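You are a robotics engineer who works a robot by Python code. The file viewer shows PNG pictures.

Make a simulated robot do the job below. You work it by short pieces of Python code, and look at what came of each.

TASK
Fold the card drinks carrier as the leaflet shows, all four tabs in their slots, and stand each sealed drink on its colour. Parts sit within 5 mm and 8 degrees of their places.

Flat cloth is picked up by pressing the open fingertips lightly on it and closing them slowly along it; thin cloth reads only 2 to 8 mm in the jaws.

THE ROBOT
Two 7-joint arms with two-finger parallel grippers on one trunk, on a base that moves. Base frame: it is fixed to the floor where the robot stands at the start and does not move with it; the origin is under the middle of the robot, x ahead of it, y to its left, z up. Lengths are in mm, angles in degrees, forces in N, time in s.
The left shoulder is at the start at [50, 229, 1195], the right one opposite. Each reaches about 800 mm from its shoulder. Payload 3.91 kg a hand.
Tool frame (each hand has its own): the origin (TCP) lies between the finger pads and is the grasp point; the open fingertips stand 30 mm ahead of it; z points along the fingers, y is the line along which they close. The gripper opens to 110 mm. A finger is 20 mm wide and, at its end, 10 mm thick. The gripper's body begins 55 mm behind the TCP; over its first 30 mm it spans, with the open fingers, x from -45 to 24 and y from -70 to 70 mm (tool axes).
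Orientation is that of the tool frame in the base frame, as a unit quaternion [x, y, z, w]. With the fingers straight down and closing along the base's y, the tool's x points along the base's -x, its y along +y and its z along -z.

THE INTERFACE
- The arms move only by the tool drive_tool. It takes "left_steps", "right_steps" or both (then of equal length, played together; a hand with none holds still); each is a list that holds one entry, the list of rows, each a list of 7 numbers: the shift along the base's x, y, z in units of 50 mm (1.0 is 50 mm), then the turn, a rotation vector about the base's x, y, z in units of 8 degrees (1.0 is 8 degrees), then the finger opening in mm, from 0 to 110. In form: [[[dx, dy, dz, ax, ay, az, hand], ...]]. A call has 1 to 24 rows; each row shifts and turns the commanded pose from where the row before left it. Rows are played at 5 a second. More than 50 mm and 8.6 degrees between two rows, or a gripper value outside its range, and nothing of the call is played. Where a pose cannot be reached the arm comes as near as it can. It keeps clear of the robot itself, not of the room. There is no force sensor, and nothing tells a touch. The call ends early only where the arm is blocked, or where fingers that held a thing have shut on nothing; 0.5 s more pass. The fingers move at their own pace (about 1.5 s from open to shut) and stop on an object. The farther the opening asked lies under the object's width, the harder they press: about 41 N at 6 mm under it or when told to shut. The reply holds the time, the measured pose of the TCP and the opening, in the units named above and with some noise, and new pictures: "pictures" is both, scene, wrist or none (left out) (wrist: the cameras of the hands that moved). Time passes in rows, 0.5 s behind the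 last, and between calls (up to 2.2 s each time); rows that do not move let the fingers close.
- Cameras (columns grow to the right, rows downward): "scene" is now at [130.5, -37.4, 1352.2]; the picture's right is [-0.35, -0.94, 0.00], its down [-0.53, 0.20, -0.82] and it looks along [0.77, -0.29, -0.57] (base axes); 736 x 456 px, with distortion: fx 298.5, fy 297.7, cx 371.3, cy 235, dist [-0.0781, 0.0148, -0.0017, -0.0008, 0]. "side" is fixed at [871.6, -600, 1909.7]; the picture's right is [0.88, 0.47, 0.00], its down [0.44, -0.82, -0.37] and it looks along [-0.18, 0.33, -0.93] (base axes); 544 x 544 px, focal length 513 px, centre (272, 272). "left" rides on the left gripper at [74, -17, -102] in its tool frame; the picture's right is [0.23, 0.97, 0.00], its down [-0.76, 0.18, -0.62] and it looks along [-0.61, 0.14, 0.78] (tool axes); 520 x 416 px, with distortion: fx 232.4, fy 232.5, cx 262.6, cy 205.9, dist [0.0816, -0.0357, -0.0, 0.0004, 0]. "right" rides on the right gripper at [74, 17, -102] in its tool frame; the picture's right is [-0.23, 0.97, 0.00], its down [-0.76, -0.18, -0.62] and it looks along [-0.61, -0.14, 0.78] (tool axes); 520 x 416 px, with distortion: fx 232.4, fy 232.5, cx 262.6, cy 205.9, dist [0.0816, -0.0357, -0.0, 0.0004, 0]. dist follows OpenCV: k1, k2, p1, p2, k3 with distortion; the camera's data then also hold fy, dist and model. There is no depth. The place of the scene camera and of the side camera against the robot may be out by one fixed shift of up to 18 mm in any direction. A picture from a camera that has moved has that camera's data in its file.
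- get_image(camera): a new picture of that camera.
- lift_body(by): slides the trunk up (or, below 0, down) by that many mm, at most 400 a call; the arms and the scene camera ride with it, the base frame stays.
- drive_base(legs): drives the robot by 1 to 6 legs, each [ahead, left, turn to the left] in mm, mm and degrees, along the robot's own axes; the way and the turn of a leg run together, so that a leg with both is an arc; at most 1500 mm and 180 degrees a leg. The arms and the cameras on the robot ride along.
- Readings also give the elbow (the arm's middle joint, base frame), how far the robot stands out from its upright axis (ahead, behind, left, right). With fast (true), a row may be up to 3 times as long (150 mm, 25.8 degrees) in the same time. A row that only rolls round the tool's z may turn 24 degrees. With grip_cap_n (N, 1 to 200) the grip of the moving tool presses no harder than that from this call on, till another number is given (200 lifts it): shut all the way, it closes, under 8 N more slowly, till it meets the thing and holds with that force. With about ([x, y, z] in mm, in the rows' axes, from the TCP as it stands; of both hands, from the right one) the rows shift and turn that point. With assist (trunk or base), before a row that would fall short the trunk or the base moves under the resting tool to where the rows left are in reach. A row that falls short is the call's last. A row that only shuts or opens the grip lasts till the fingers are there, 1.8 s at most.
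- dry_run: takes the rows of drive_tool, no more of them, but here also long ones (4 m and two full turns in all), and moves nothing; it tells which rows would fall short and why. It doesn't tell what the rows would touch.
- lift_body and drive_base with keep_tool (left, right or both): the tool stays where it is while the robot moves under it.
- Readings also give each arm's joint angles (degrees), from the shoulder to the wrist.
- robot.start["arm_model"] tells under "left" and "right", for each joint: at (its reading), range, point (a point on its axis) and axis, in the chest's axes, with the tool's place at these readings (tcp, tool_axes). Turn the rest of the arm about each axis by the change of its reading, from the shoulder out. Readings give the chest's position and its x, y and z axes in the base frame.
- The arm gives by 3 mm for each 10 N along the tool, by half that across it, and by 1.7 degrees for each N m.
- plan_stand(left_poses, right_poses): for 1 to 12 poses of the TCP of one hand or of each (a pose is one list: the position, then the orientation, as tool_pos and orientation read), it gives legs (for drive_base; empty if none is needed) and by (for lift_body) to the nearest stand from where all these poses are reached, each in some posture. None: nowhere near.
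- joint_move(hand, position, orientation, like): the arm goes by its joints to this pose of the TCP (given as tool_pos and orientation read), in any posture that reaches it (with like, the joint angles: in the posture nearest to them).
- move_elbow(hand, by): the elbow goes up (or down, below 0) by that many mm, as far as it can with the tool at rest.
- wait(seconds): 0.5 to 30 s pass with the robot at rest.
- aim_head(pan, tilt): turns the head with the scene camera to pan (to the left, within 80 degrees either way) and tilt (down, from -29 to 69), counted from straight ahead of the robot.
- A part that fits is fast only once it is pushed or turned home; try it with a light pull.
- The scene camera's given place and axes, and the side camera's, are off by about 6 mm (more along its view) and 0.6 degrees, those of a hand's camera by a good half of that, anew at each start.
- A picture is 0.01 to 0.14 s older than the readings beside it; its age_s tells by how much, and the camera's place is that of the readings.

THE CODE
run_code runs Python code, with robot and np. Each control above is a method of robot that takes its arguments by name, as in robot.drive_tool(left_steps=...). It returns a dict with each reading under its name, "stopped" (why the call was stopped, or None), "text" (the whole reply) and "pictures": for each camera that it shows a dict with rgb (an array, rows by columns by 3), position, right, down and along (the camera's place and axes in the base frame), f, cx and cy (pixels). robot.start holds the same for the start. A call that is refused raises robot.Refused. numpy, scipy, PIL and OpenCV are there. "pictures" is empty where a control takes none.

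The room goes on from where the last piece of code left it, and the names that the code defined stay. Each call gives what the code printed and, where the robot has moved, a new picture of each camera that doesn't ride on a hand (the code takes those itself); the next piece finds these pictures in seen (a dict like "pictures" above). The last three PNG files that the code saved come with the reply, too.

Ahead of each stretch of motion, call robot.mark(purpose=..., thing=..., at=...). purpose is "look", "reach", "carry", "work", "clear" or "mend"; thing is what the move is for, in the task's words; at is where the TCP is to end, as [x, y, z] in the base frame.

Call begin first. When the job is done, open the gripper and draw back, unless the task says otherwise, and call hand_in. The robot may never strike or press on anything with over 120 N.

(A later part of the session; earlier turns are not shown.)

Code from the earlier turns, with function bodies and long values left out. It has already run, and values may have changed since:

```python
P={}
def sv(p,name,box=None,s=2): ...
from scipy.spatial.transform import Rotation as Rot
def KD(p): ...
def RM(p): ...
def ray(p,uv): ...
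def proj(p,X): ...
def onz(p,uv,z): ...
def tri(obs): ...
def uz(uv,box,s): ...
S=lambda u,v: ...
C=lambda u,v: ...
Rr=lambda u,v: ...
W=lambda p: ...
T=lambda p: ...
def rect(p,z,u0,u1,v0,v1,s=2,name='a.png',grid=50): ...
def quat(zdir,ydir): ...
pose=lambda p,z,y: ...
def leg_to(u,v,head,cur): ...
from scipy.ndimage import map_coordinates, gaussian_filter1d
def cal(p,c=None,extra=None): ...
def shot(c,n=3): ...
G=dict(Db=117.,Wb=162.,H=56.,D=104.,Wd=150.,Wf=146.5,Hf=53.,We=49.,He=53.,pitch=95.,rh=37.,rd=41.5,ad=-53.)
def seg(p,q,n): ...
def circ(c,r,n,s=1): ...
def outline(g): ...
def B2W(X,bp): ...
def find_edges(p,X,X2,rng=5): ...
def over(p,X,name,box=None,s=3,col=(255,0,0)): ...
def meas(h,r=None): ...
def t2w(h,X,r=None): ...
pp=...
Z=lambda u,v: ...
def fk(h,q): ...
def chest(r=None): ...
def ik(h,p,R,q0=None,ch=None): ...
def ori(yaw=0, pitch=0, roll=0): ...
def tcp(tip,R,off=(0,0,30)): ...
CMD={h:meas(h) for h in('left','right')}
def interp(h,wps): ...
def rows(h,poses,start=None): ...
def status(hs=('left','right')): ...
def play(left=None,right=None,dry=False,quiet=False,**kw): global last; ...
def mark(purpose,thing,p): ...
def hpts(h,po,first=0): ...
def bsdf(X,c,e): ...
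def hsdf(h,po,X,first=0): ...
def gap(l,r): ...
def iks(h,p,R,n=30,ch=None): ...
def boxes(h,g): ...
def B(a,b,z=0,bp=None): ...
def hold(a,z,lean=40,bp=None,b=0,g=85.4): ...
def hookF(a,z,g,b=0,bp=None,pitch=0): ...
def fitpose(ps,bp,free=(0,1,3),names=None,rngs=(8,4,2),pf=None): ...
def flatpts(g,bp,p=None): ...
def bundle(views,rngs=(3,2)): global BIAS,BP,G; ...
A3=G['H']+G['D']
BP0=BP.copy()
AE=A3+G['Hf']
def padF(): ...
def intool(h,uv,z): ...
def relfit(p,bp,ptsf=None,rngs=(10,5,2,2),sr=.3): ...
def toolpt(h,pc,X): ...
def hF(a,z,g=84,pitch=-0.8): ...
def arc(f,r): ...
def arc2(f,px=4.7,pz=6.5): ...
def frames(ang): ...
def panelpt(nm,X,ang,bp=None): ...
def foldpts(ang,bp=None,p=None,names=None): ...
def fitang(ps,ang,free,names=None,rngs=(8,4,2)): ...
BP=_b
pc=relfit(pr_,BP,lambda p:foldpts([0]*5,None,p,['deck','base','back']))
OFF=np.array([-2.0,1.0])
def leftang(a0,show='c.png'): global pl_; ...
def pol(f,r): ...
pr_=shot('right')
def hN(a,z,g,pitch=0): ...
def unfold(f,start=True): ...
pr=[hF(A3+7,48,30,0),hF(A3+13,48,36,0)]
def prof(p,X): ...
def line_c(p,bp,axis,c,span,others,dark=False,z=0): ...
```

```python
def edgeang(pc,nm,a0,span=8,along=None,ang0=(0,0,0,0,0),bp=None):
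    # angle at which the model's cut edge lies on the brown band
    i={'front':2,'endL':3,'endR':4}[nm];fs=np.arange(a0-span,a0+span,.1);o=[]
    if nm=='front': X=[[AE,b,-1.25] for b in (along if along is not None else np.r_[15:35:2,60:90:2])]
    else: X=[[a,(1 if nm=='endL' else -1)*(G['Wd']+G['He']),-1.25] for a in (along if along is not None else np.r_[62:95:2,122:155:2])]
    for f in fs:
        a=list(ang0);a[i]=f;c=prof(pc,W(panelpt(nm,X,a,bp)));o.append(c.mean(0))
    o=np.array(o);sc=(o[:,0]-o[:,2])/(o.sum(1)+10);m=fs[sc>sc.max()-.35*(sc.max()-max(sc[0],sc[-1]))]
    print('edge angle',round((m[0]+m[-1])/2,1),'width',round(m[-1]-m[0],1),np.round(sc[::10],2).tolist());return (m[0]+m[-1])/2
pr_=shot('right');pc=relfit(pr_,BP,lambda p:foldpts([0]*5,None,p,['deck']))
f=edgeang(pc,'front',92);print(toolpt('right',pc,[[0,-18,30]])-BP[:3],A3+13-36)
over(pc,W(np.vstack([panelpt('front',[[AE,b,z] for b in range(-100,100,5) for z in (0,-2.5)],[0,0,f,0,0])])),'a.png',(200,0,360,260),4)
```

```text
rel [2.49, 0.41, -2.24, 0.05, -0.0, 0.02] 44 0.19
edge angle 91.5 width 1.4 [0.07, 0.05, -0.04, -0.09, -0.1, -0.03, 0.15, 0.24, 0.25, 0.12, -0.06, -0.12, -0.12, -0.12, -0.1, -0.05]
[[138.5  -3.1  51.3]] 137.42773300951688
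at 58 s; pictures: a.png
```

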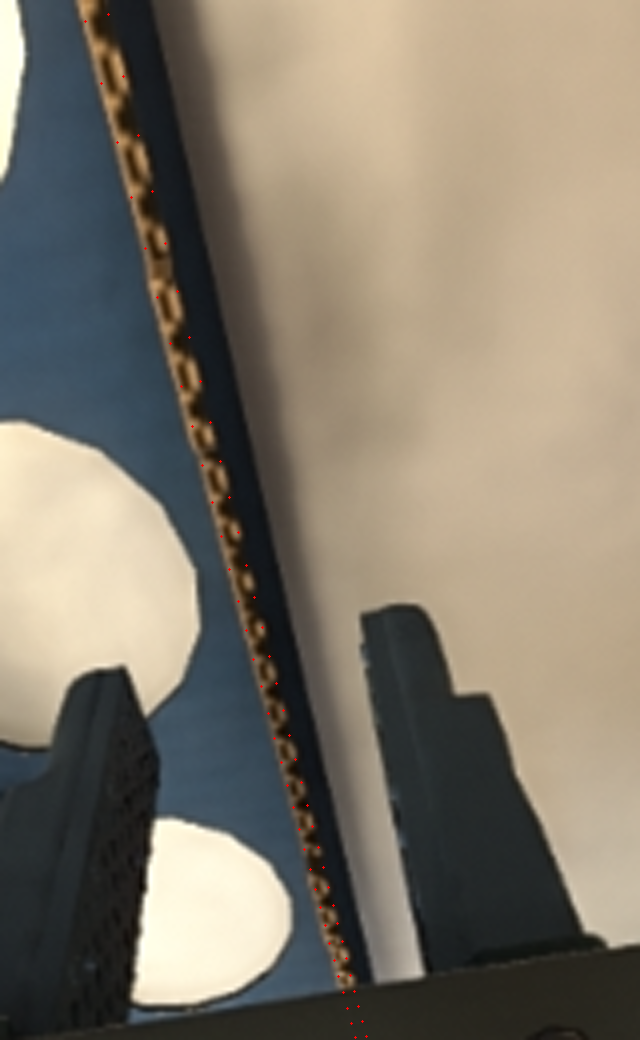

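```python
pr=interp('right',[hN(A3-5,45,36)+(2,),hN(A3-2.2,45,36)+(2,)])
mark('work','far flap of the carrier',pr[-1][0])
play(right=pr);leftang(90,'a.png')
OR=np.array([-1.5,1.5,0.5])
def hE(x,z,g,lean=2.2,a=82,s=-1,off=None):
    # outer pad's tip edge x mm outside the end crease; lean>0: fingers point inward
    off=OR if off is None else off
    R=Rot.from_euler('z',BP[3],degrees=True)*ori(0,0,-s*lean);return (tcp(B(a,s*(G['Wd']+x),z)+off,R,(0,s*g/2,30)),R,g)
e0=hE(58,6,90)
p,R,g=CMD['right']
pr=interp('right',[(p+[-8,-3,22],R,44,2),(np.array([815,-420,965.]),ori(-35),80,7),(e0[0]+[2,2,22],e0[1],90,5),e0+(2,)])
print([gap(meas('left'),p) for p in pr]);print(ik('right',*e0[:2]))
wall=panelpt('front',[[AE+3,b,-1] for b in range(-147,148,3)],[0,0,90,0,0])
print([round(hsdf('right',p,wall).min(),1) for p in pr])
print([gap(meas('left'),hE(*pol(f,44.5),20,l)) for f,l in((110,14),(140,18),(175,20))],ik('right',*hE(-44,4,20,20)[:2]))
play(right=pr,dry=True)
```

```text
right tcp [ 874.  -305.4  936.8] err [ 1.5  0.6 -0.8] rot [-0.1  0.1 -0.1] g 35.9 q [  90   13 -104   56  -83   78  -44] elb [ 649. -498. 1184.]
rel [-0.84, -1.13, -0.81, -0.09, 0.01, 0.01] 37 0.23
ang [ 0.  0. 90.  0.  0.] 16 0.13
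[55.1, 57.1, 48.2, 38.8, 40.2, 44.0, 58.1, 54.2, 44.5, 41.1, 38.4, 47.4, 48.3, 49.7, 50.0, 50.6]
(array([  89.5,   48.6, -108.2,   93.5,  -90. ,   69.8, -132.2]), 0.0, array([ 570.3, -671.5, 1185.5]), array([ 776.7, -475. , 1089.7]))
[np.float64(8.8), np.float64(20.4), np.float64(26.5), np.float64(23.7), np.float64(19.8), np.float64(17.5), np.float64(17.9), np.float64(18.1), np.float64(19.1), np.float64(23.6), np.float64(32.3), np.float64(45.1), np.float64(57.7), np.float64(66.6), np.float64(55.4), np.float64(48.7)]
[47.8, 32.7, 19.4] (array([  80. ,   49.3,  -97.3,   92.6,  -82.2,   61.3, -137.9]), 0.0, array([ 564.6, -673.9, 1153.6]), array([ 776.7, -475.4, 1076.3]))
every row is in reach
at 59 s; pictures: scene, side, a.png
```

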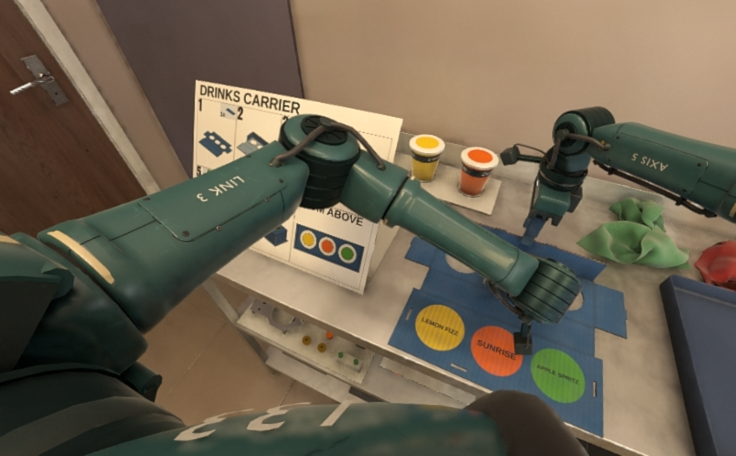

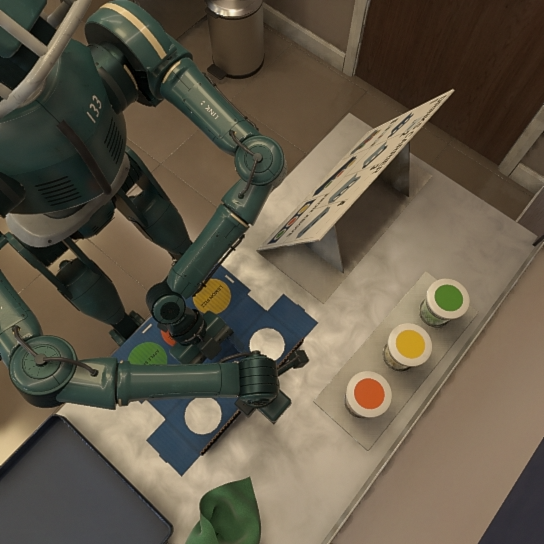

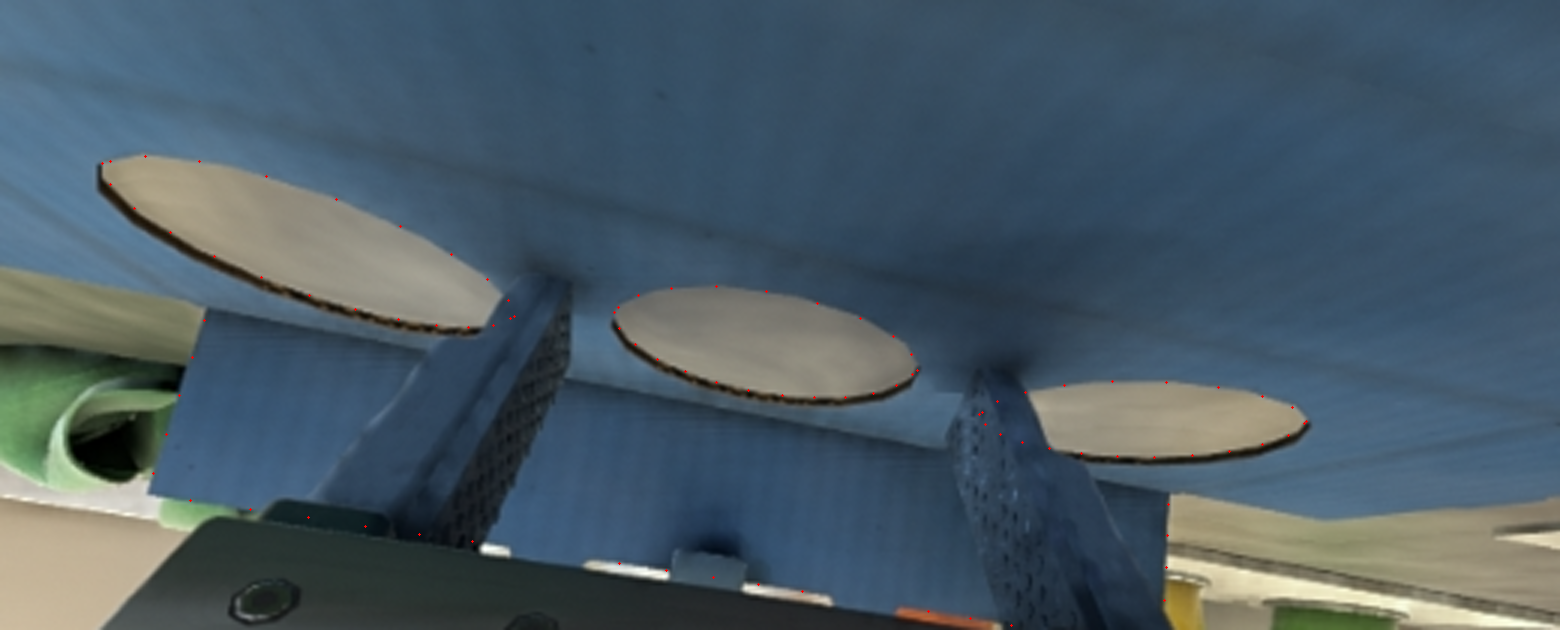

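```python
mark('reach','right end flap of the carrier',e0[0])
play(right=pr)
def inB(X,bp=None):
    bp=BP if bp is None else bp
    return (np.array(X)-bp[:3])@Rot.from_rotvec([0,0,np.radians(bp[3])]).as_matrix()
fitpose([shot('side')],BP,names=['base','back','deck','endL','endR'])
pr_=shot('right');pc=relfit(pr_,BP,lambda p:foldpts([0]*5,None,p,['deck','endR','back','base']))
print(inB(toolpt('right',pc,[[0,-45,30],[0,45,30]])),'want',82,-G['Wd']-58,6+3)
over(pc,foldpts([0,0,90,0,0],None,pc)[0],'a.png',(0,0,520,280),3)
```

```text
right tcp [ 777.  -468.9  899.2] err [ 0.2 -1.2 -0.6] rot [ 0.  -0.1 -0.1] g 91.0 q [  88   49 -106   94  -91   71 -132] elb [ 569. -675. 1182.]
fit [697.73, -302.98, 861.6, -0.82] 159 0.14
rel [0.29, 1.73, 0.81, -0.08, 0.02, 0.02] 45 0.17
[[  82.9 -209.5    8.1]
 [  82.9 -119.5   11.5]] want 82 -208.18191403621532 9
at 63 s; pictures: scene, side, a.png
```

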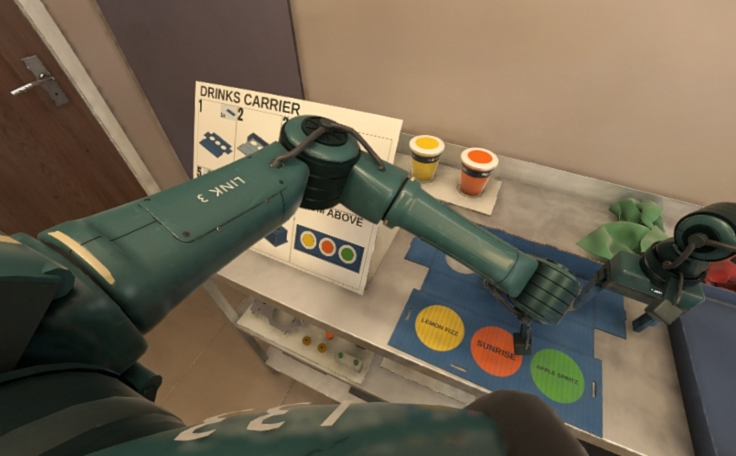

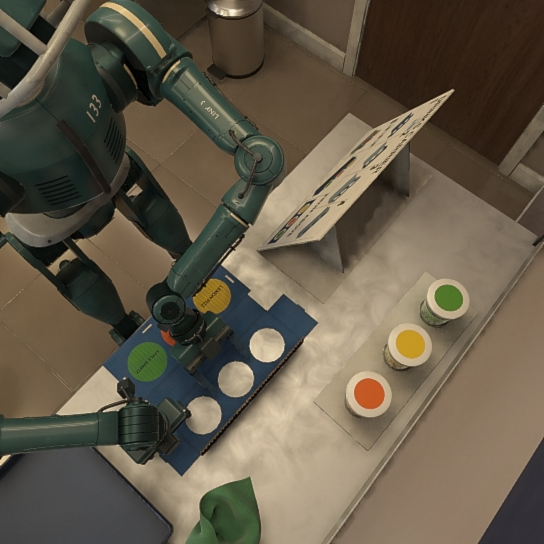

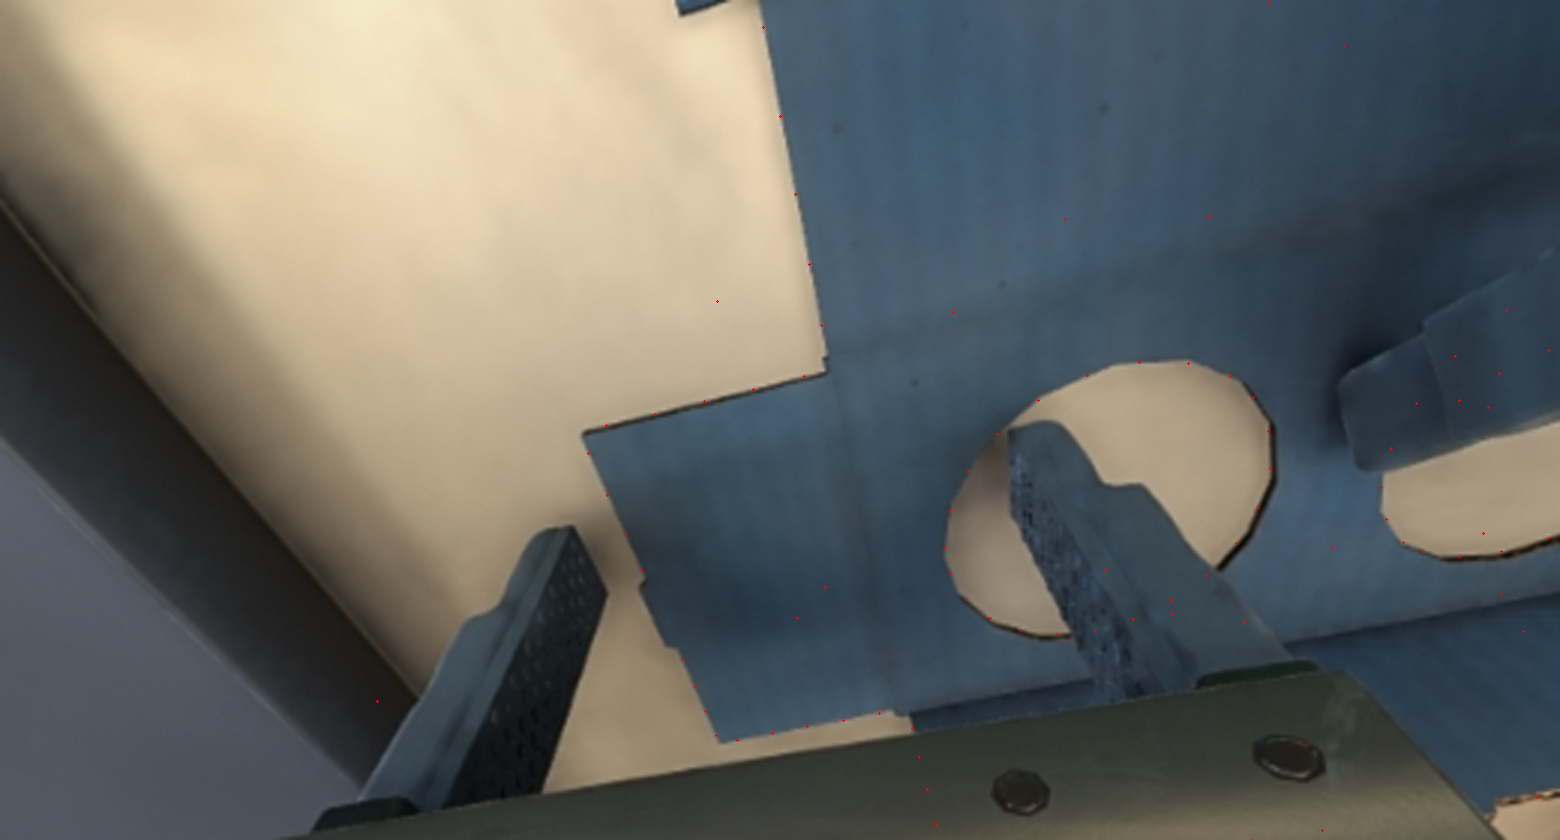

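```python
OR=OR+[-0.5,1.5,0.9]
pr=[hE(57,0,90),hE(56,-3.5,90),hE(53,-3.3,90),hE(50,-3.2,90),hE(49.8,-3.0,90)]
for f in (2,8,14):
    pr.append(hE(*arc2(f,3.6,4),90))
pr+=[hE(52,9,90),hE(55,3,90),hE(55,-2.2,90)]
mark('work','right end flap of the carrier',pr[-1][0])
play(right=pr)
def look(h,ang,free,names,ref=('deck','back','base'),show='a.png',box=(0,0,520,280)):
    global pc,pp
    pp=shot(h);pc=relfit(pp,BP,lambda p:foldpts(ang,None,p,list(ref)))
    a=fitang([pc],ang,free,names) if free else ang
    over(pc,foldpts(a,None,pc,list(ref)+names)[0],show,box,3);return a
look('right',[0,0,90,0,4],[4],['endR']);print(inB(toolpt('right',pc,[[0,-45,30]])))
```

```text
right tcp [ 777.  -463.3  893.7] err [ 0.7 -0.   1.2] rot [-0.  0.  0.] g 91.0 q [  88   48 -107   93  -91   70 -132] elb [ 573. -668. 1180.]
rel [-0.98, 2.27, 0.11, -0.13, -0.06, 0.15] 26 0.19
ang [ 0.   0.  90.   0.  -0.3] 18 0.27
[[  82.4 -204.6    2.1]]
at 66 s; pictures: scene, side, a.png
```

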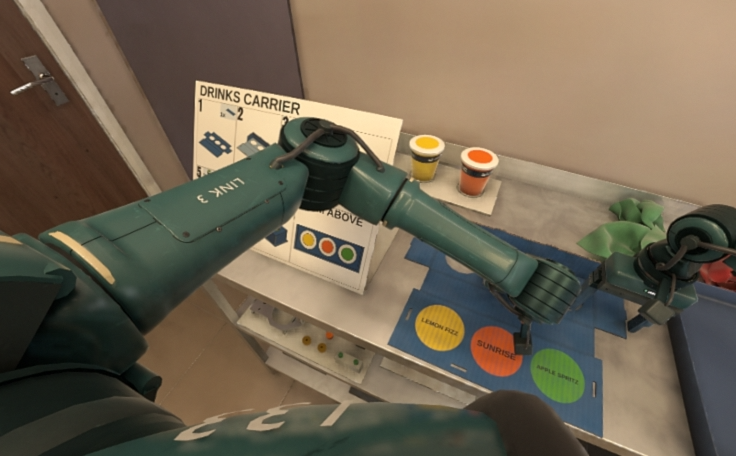

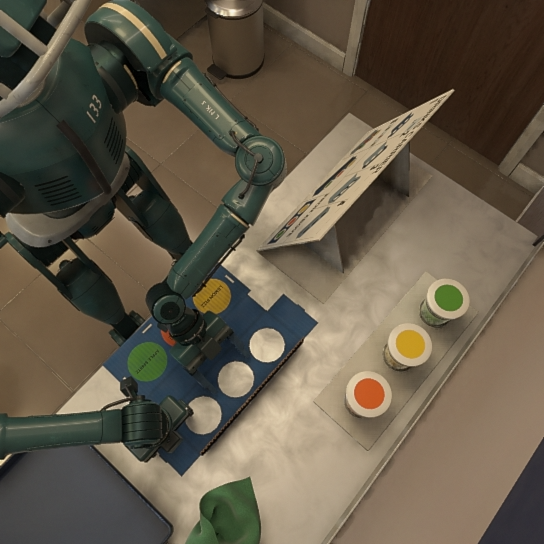

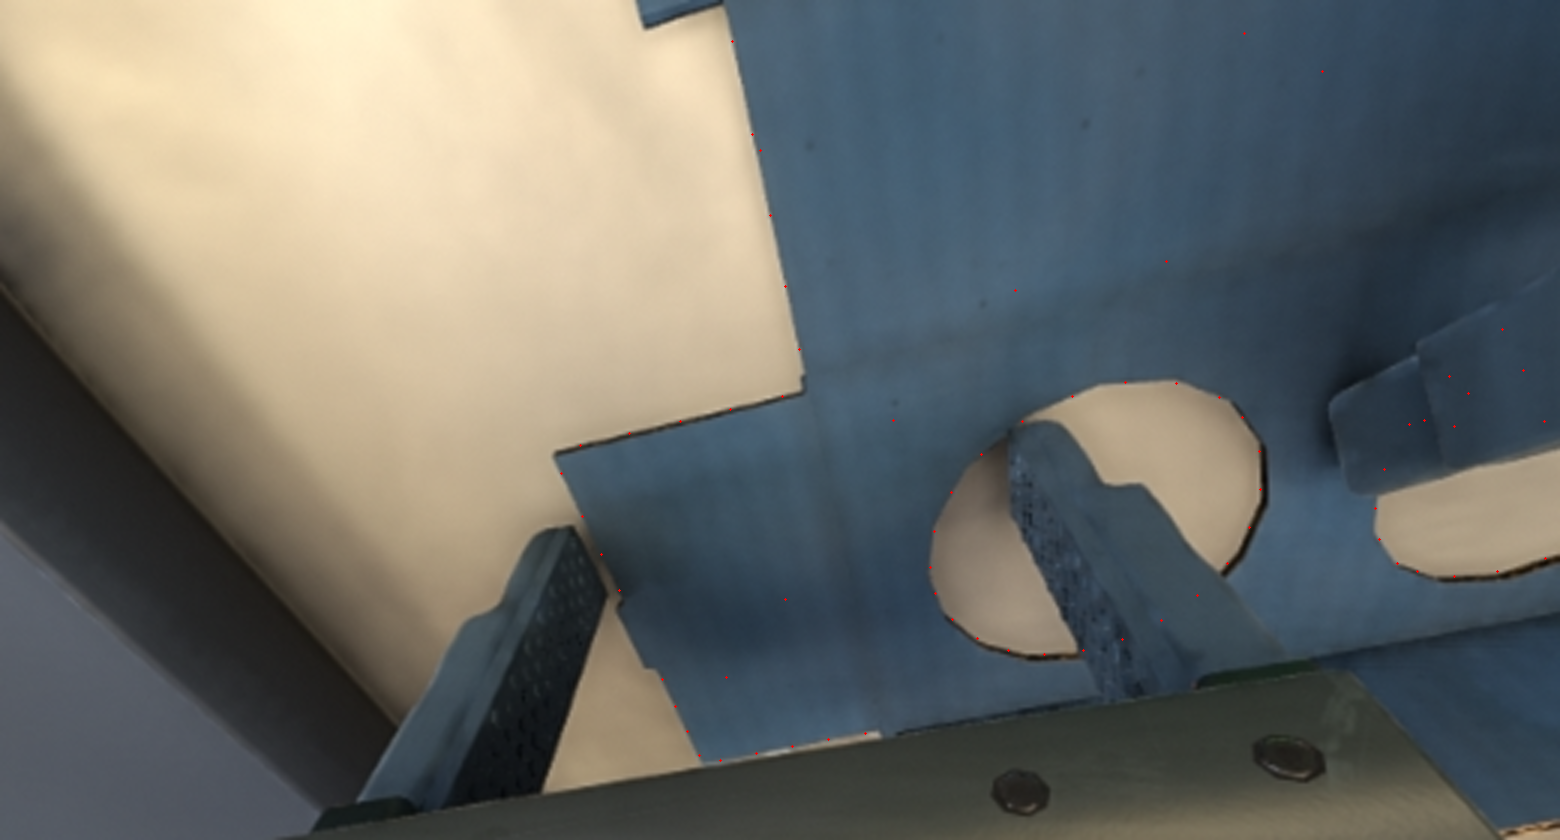

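```python
pr=[hE(54.5,-4.6,90),hE(51.5,-4.4,90),hE(49.2,-4.2,90),hE(49.2,-4.0,90)]
for f,l in ((0,2.2),(6,1.5),(13,-1),(20,-5)):
    x,z=arc2(f,4.2,5);pr.append(hE(x,z-1,90,l))
mark('mend','right end flap of the carrier',pr[-1][0])
play(right=pr)
a=look('right',[0,0,90,0,20],[4],['endR'],show='b.png');print(inB(toolpt('right',pc,[[0,-45,30]])))
if a[4]>12:
    pr=[]
    for f,l in ((27,-9),(34,-13)):
        x,z=arc2(f,4.2,5);pr.append(hE(x,z-1,90,l))
    mark('work','right end flap of the carrier',pr[-1][0])
    play(right=pr)
    a=look('right',[0,0,90,0,33],[4],['endR']);print(inB(toolpt('right',pc,[[0,-45,30]])))
```

```text
right tcp [ 776.5 -454.3  904.7] err [ 0.  -3.4  1.4] rot [-0.3 -0.1 -0.3] g 91.7 q [  90   44 -108   94  -94   76 -125] elb [ 588. -650. 1188.]
rel [0.25, 3.29, -0.04, -0.1, -0.04, 0.06] 26 0.22
ang [ 0.   0.  90.   0.  19.5] 17 0.27
[[  81.5 -198.9   18.8]]
right tcp [ 777.2 -442.1  908.7] err [0.6 0.1 1.8] rot [ 0.1 -0.   0.2] g 90.9 q [  91   38 -110   93  -97   81 -121] elb [ 607. -627. 1192.]
rel [0.42, 0.93, 0.31, -0.04, -0.06, 0.11] 27 0.22
ang [ 0.   0.  90.   0.   3.3] 19 0.25
[[  82.4 -190.2   28.2]]
at 68 s; pictures: scene, side, b.png, a.png
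```

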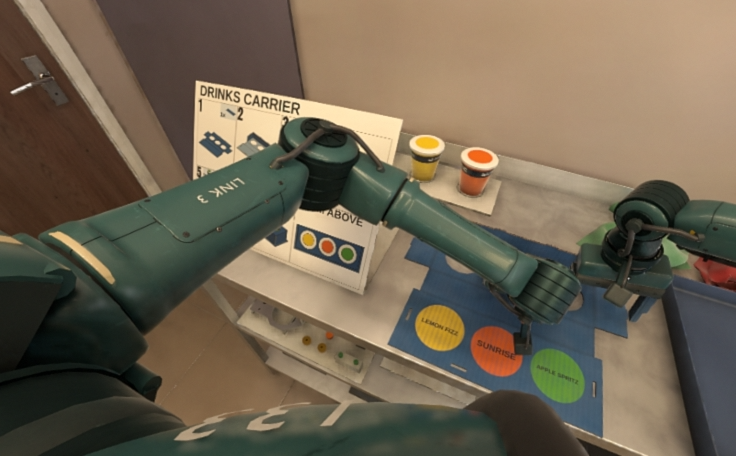

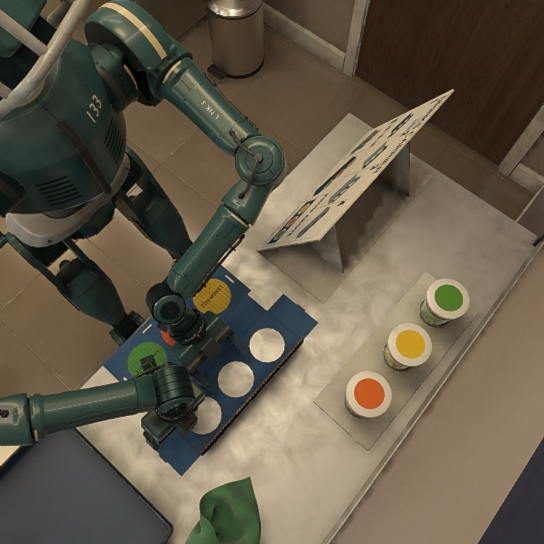

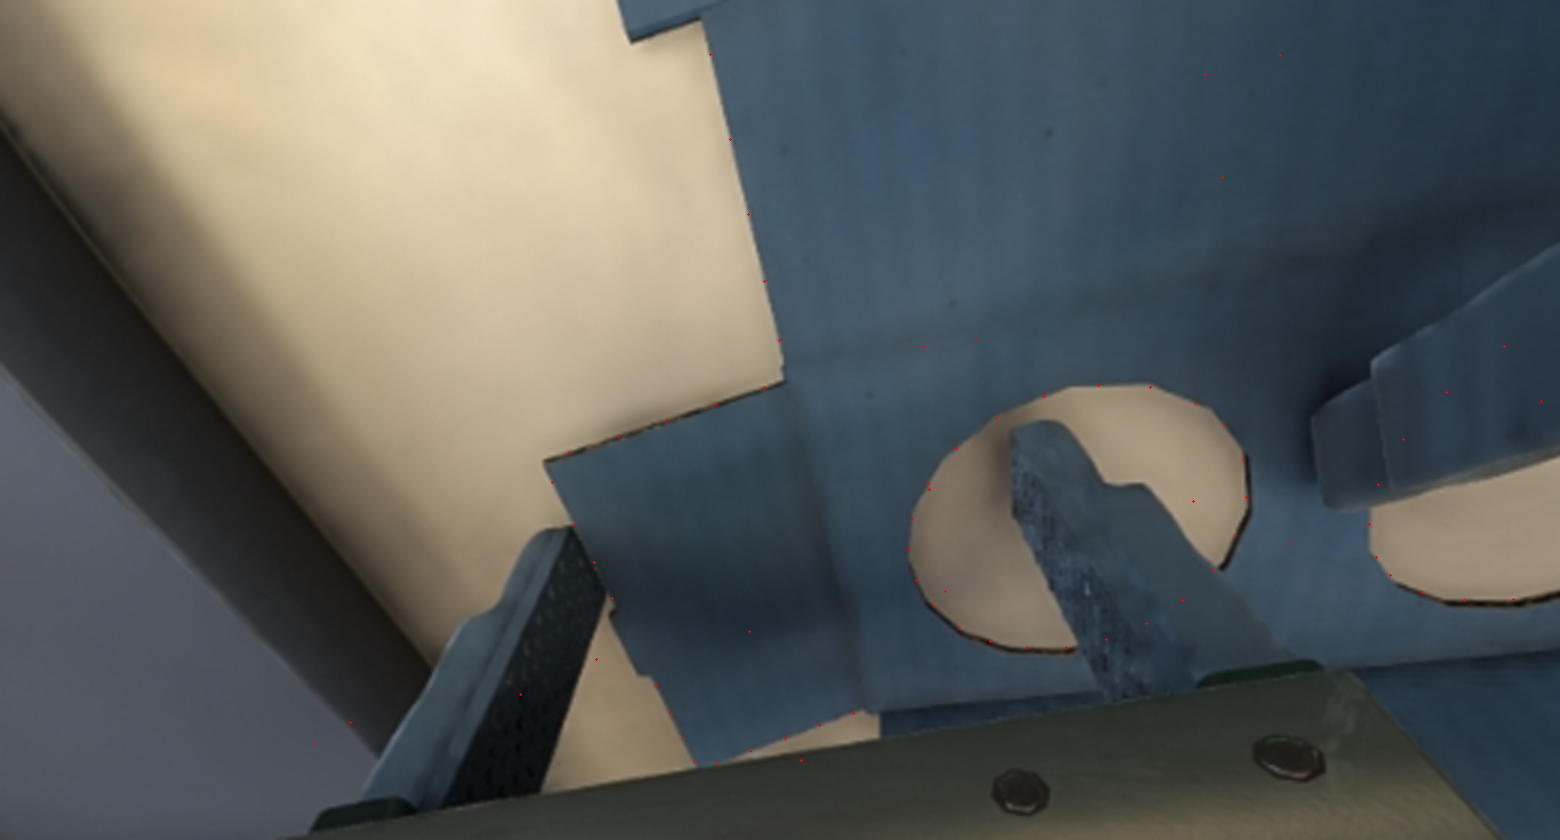

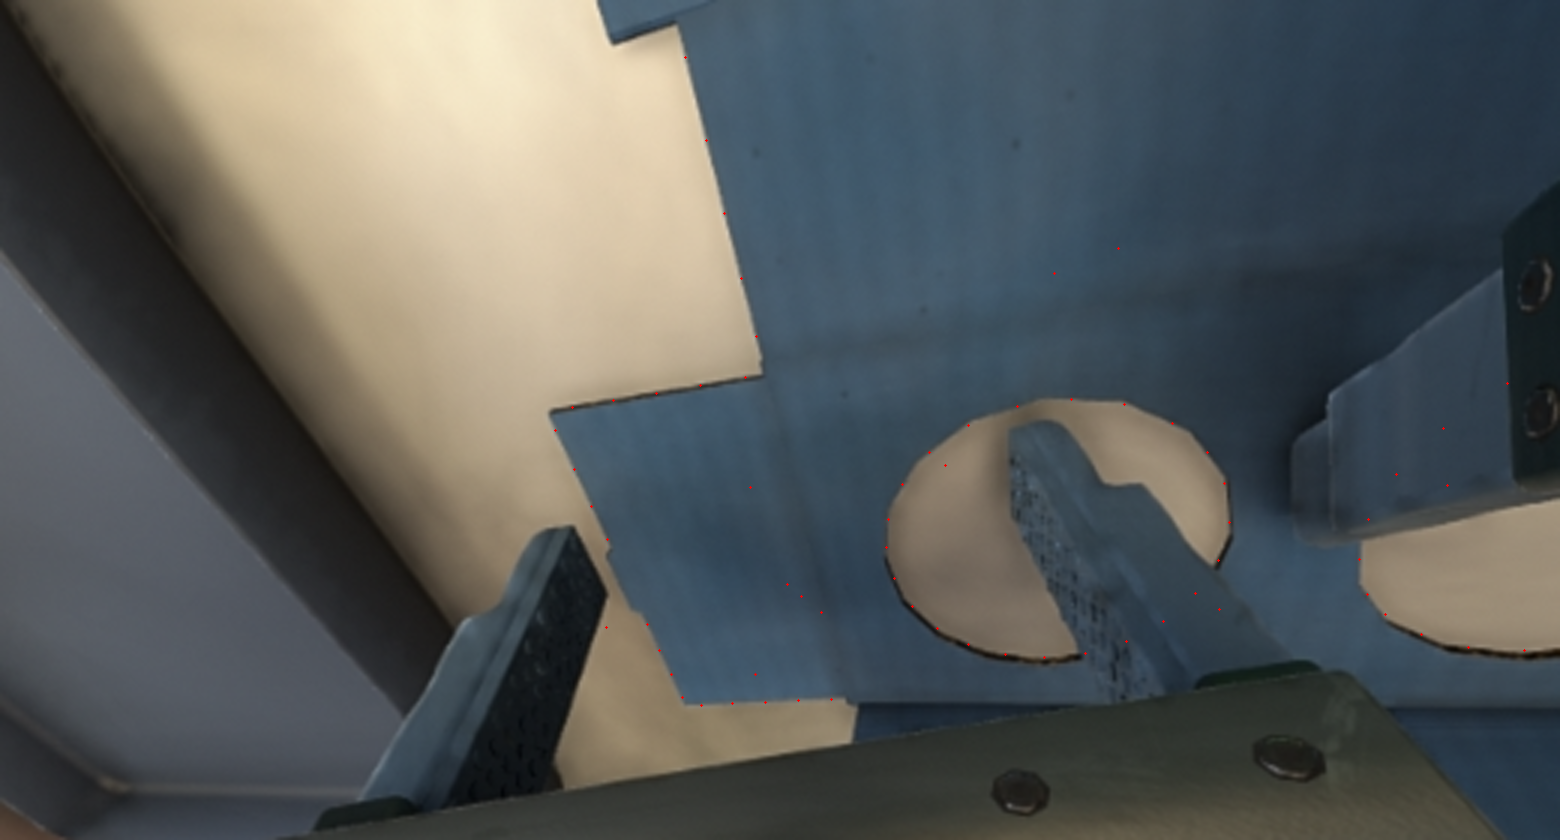

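```python
pr=interp('right',[hE(56,12,90,-2)+(2,),hE(56,-3.4,90,1.8)+(2,),hE(50,-3.2,90,1.8)+(2,)])
for f in (5,11,19,28,37,46,54,58):
    x,z=arc2(f,3.4,5);pr.append(hE(x,z-4.7,90,2+f/12))
mark('work','right end flap of the carrier',pr[-1][0])
play(right=pr)
a=look('right',[0,0,90,0,55],[4],['endR']);print(inB(toolpt('right',pc,[[0,-45,30]])))
```

```text
right tcp [ 775.9 -439.4  933.9] err [-0.7 -2.   0.7] rot [-0.2 -0.2 -0.2] g 91.2 q [  90   48 -104   96  -87   72 -130] elb [ 573. -671. 1192.]
rel [-0.77, 2.66, -0.14, -0.15, -0.02, 0.11] 41 0.23
ang [ 0.   0.  90.   0.  59.8] 8 0.01
[[  81.4 -176.7   39.9]]
at 72 s; pictures: scene, side, a.png
```

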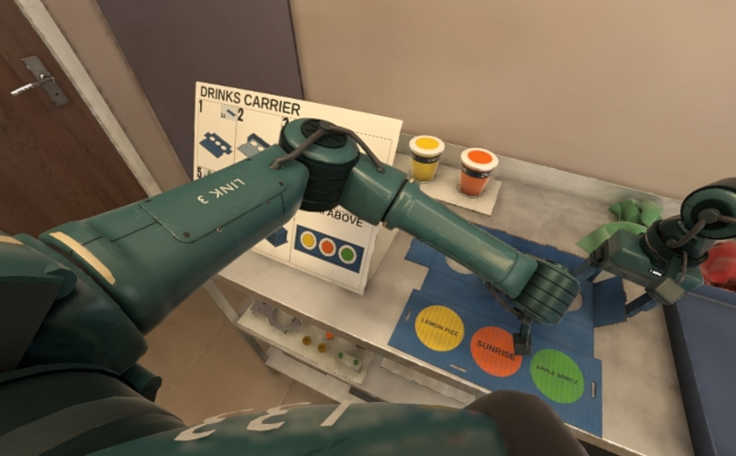

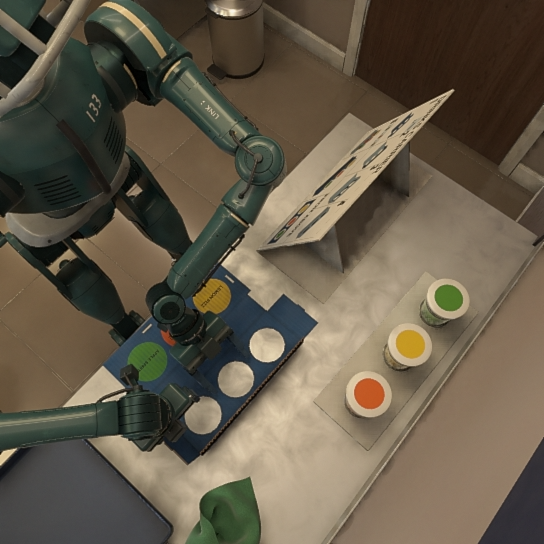

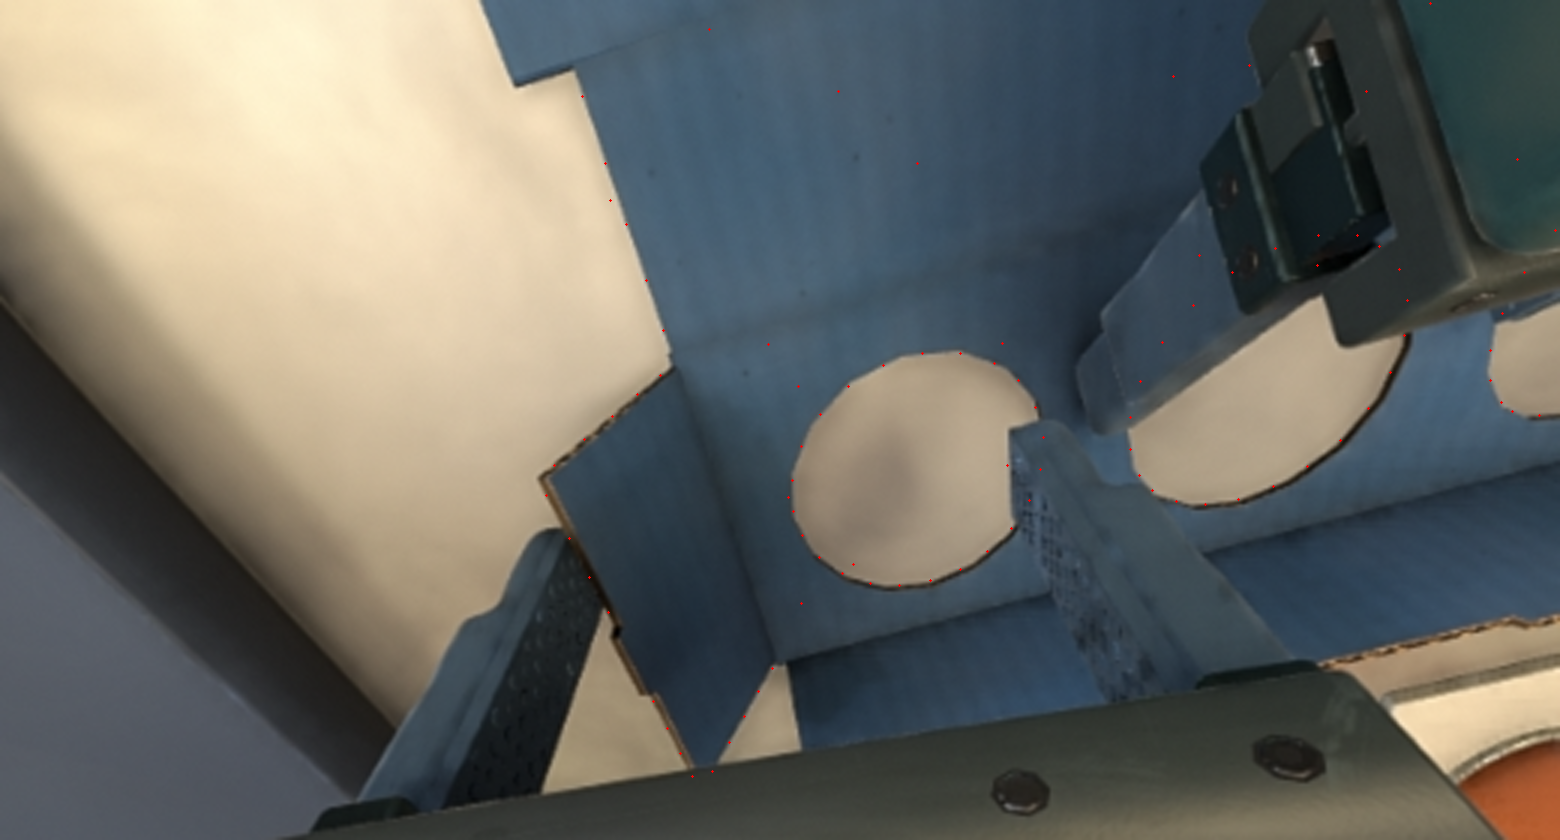

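```python
pr=[hE(18,38,78,8),hE(11,40,66,10),hE(3,41,53,12),hE(-5,41,40,13)]
for f,l,g in ((110,15,28),(125,17,20),(140,19,20),(154,20,20),(166,20,20),(174,20,20),(177,20,20)):
    pr.append(hE(*pol(f,44),g,l))
gs=[gap(meas('left'),p) for p in pr];print(gs);assert min(gs)>3
mark('work','right end flap of the carrier',pr[-1][0])
play(right=pr);last=robot.wait(seconds=3)
a=look('left',[0,0,90,0,171],[2],['front','endR'],ref=('deck',),show='b.png',box=(0,50,520,260))
pr=[hE(*pol(f,45.5),g,l) for f,l,g in ((164,20,20),(145,17,20),(125,12,24),(105,6,30))]+[hE(3,45,30,2),hE(14,45,30,0)]
mark('clear','right end flap of the carrier',pr[-1][0])
play(right=pr)
a=look('right',[0,0,90,0,97],[4],['endR']);print(inB(toolpt('right',pc,[[0,15,30]])));edgeang(pc,'endR',a[4])
```

```text
[24.8, 30.3, 35.6, 40.3, 42.2, 39.9, 31.8, 26.1, 22.8, 19.2, 18.1]
right tcp [ 777.3 -410.2  902. ] err [ 0.3 -1.2  6.3] rot [-0.1 -0.3 -0.1] g 19.2 q [  82   49 -100   93  -81   60 -138] elb [ 568. -673. 1164.]
rel [-1.56, -0.06, -1.16, 0.03, -0.08, -0.0] 30 0.22
ang [  0.    0.   89.6   0.  171. ] 15 0.08
right tcp [ 777.2 -451.9  939.1] err [ 0.7 -0.8  1.1] rot [ 0.1  0.  -0.1] g 29.7 q [  93   47 -106   96  -89   76 -128] elb [ 575. -665. 1199.]
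rel [-0.14, 2.05, 0.76, -0.06, 0.05, -0.05] 31 0.23
ang [  0.    0.   90.    0.  102.1] 3 0.11
[[  82.1 -134.1   48.9]]
edge angle 98.0 width 1.6 [0.06, 0.02, 0.04, 0.16, 0.23, 0.15, 0.06, -0.09, -0.13, -0.14, -0.14, -0.13, -0.13, -0.12, -0.12, -0.13]
at 79 s; pictures: scene, side, b.png, a.png
```

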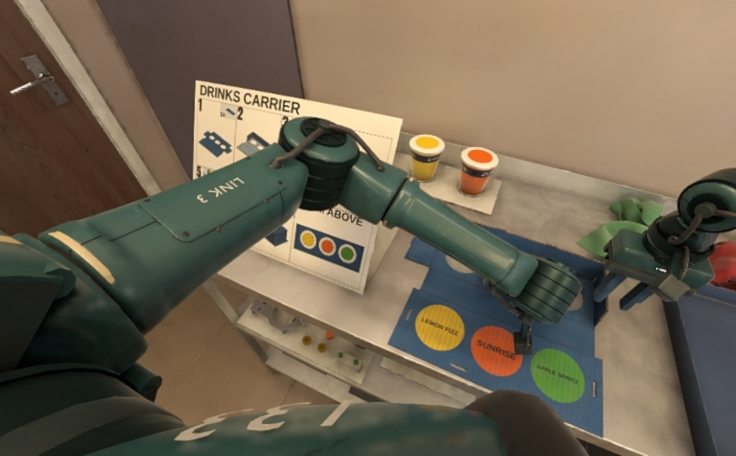

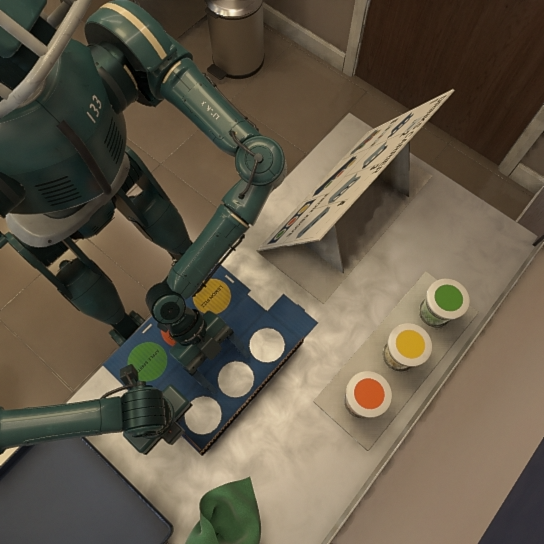

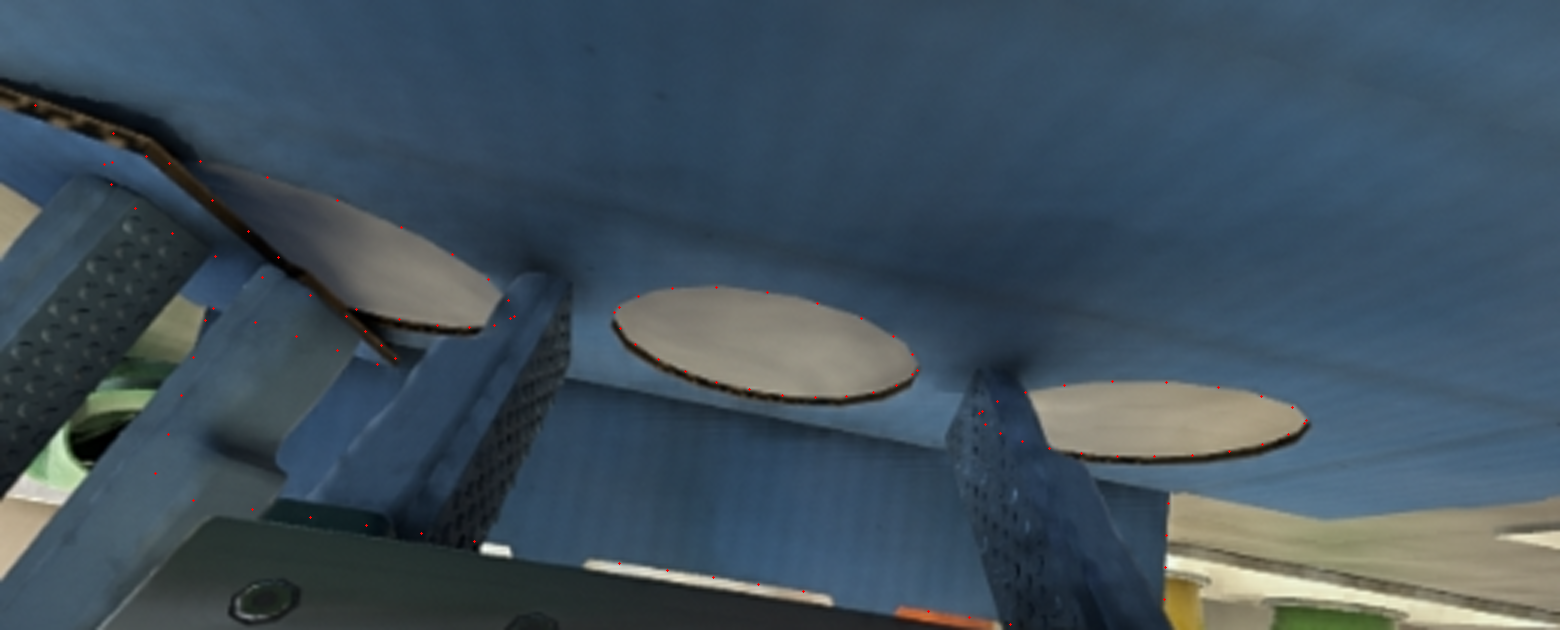

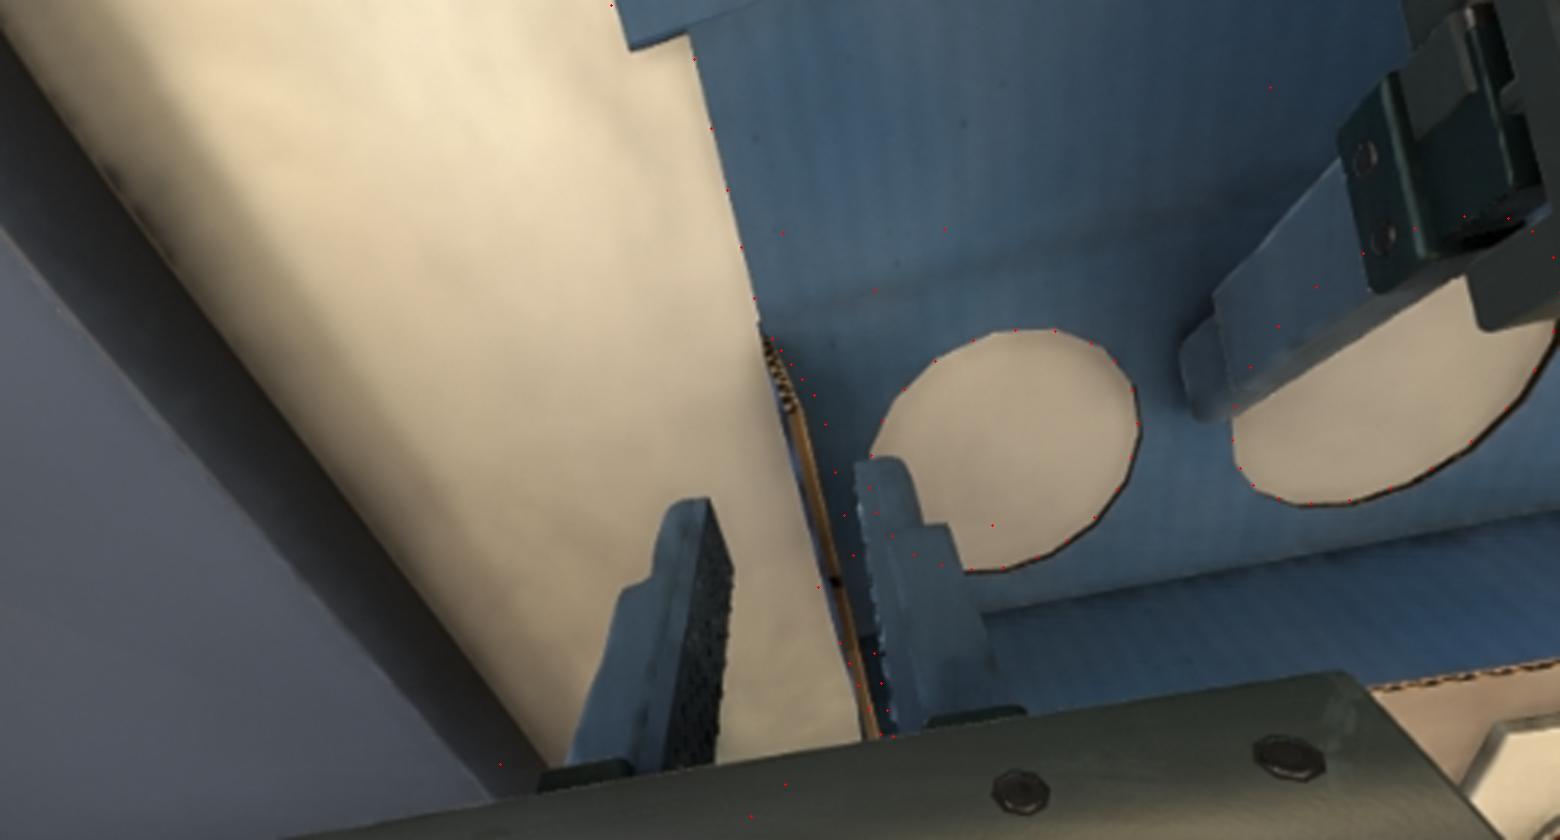

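```python
pr=interp('right',[hE(25,45,30,0)+(2,),hE(28.5,45,30,0)+(2,)])
mark('work','right end flap of the carrier',pr[-1][0])
play(right=pr)
a=look('right',[0,0,90,0,90],[],['endR']);print(inB(toolpt('right',pc,[[0,15,30]])));edgeang(pc,'endR',90)
sc=shot('scene');sv(sc,'b.png',(540,230,680,340),8)
```

```text
right tcp [ 776.2 -465.5  939.6] err [-0.1  0.   1.6] rot [ 0.1  0.  -0.1] g 29.7 q [  93   49 -106   96  -89   76 -130] elb [ 568. -672. 1197.]
rel [-0.24, 1.73, 0.36, -0.07, -0.05, 0.05] 33 0.21
[[  81.9 -148.1   49. ]]
edge angle 89.2 width 0.8 [0.09, 0.09, 0.09, 0.09, 0.09, 0.08, 0.08, 0.12, 0.09, 0.01, -0.07, -0.11, -0.12, -0.12, -0.12, -0.12]
at 80 s; pictures: scene, side, a.png, b.png
```

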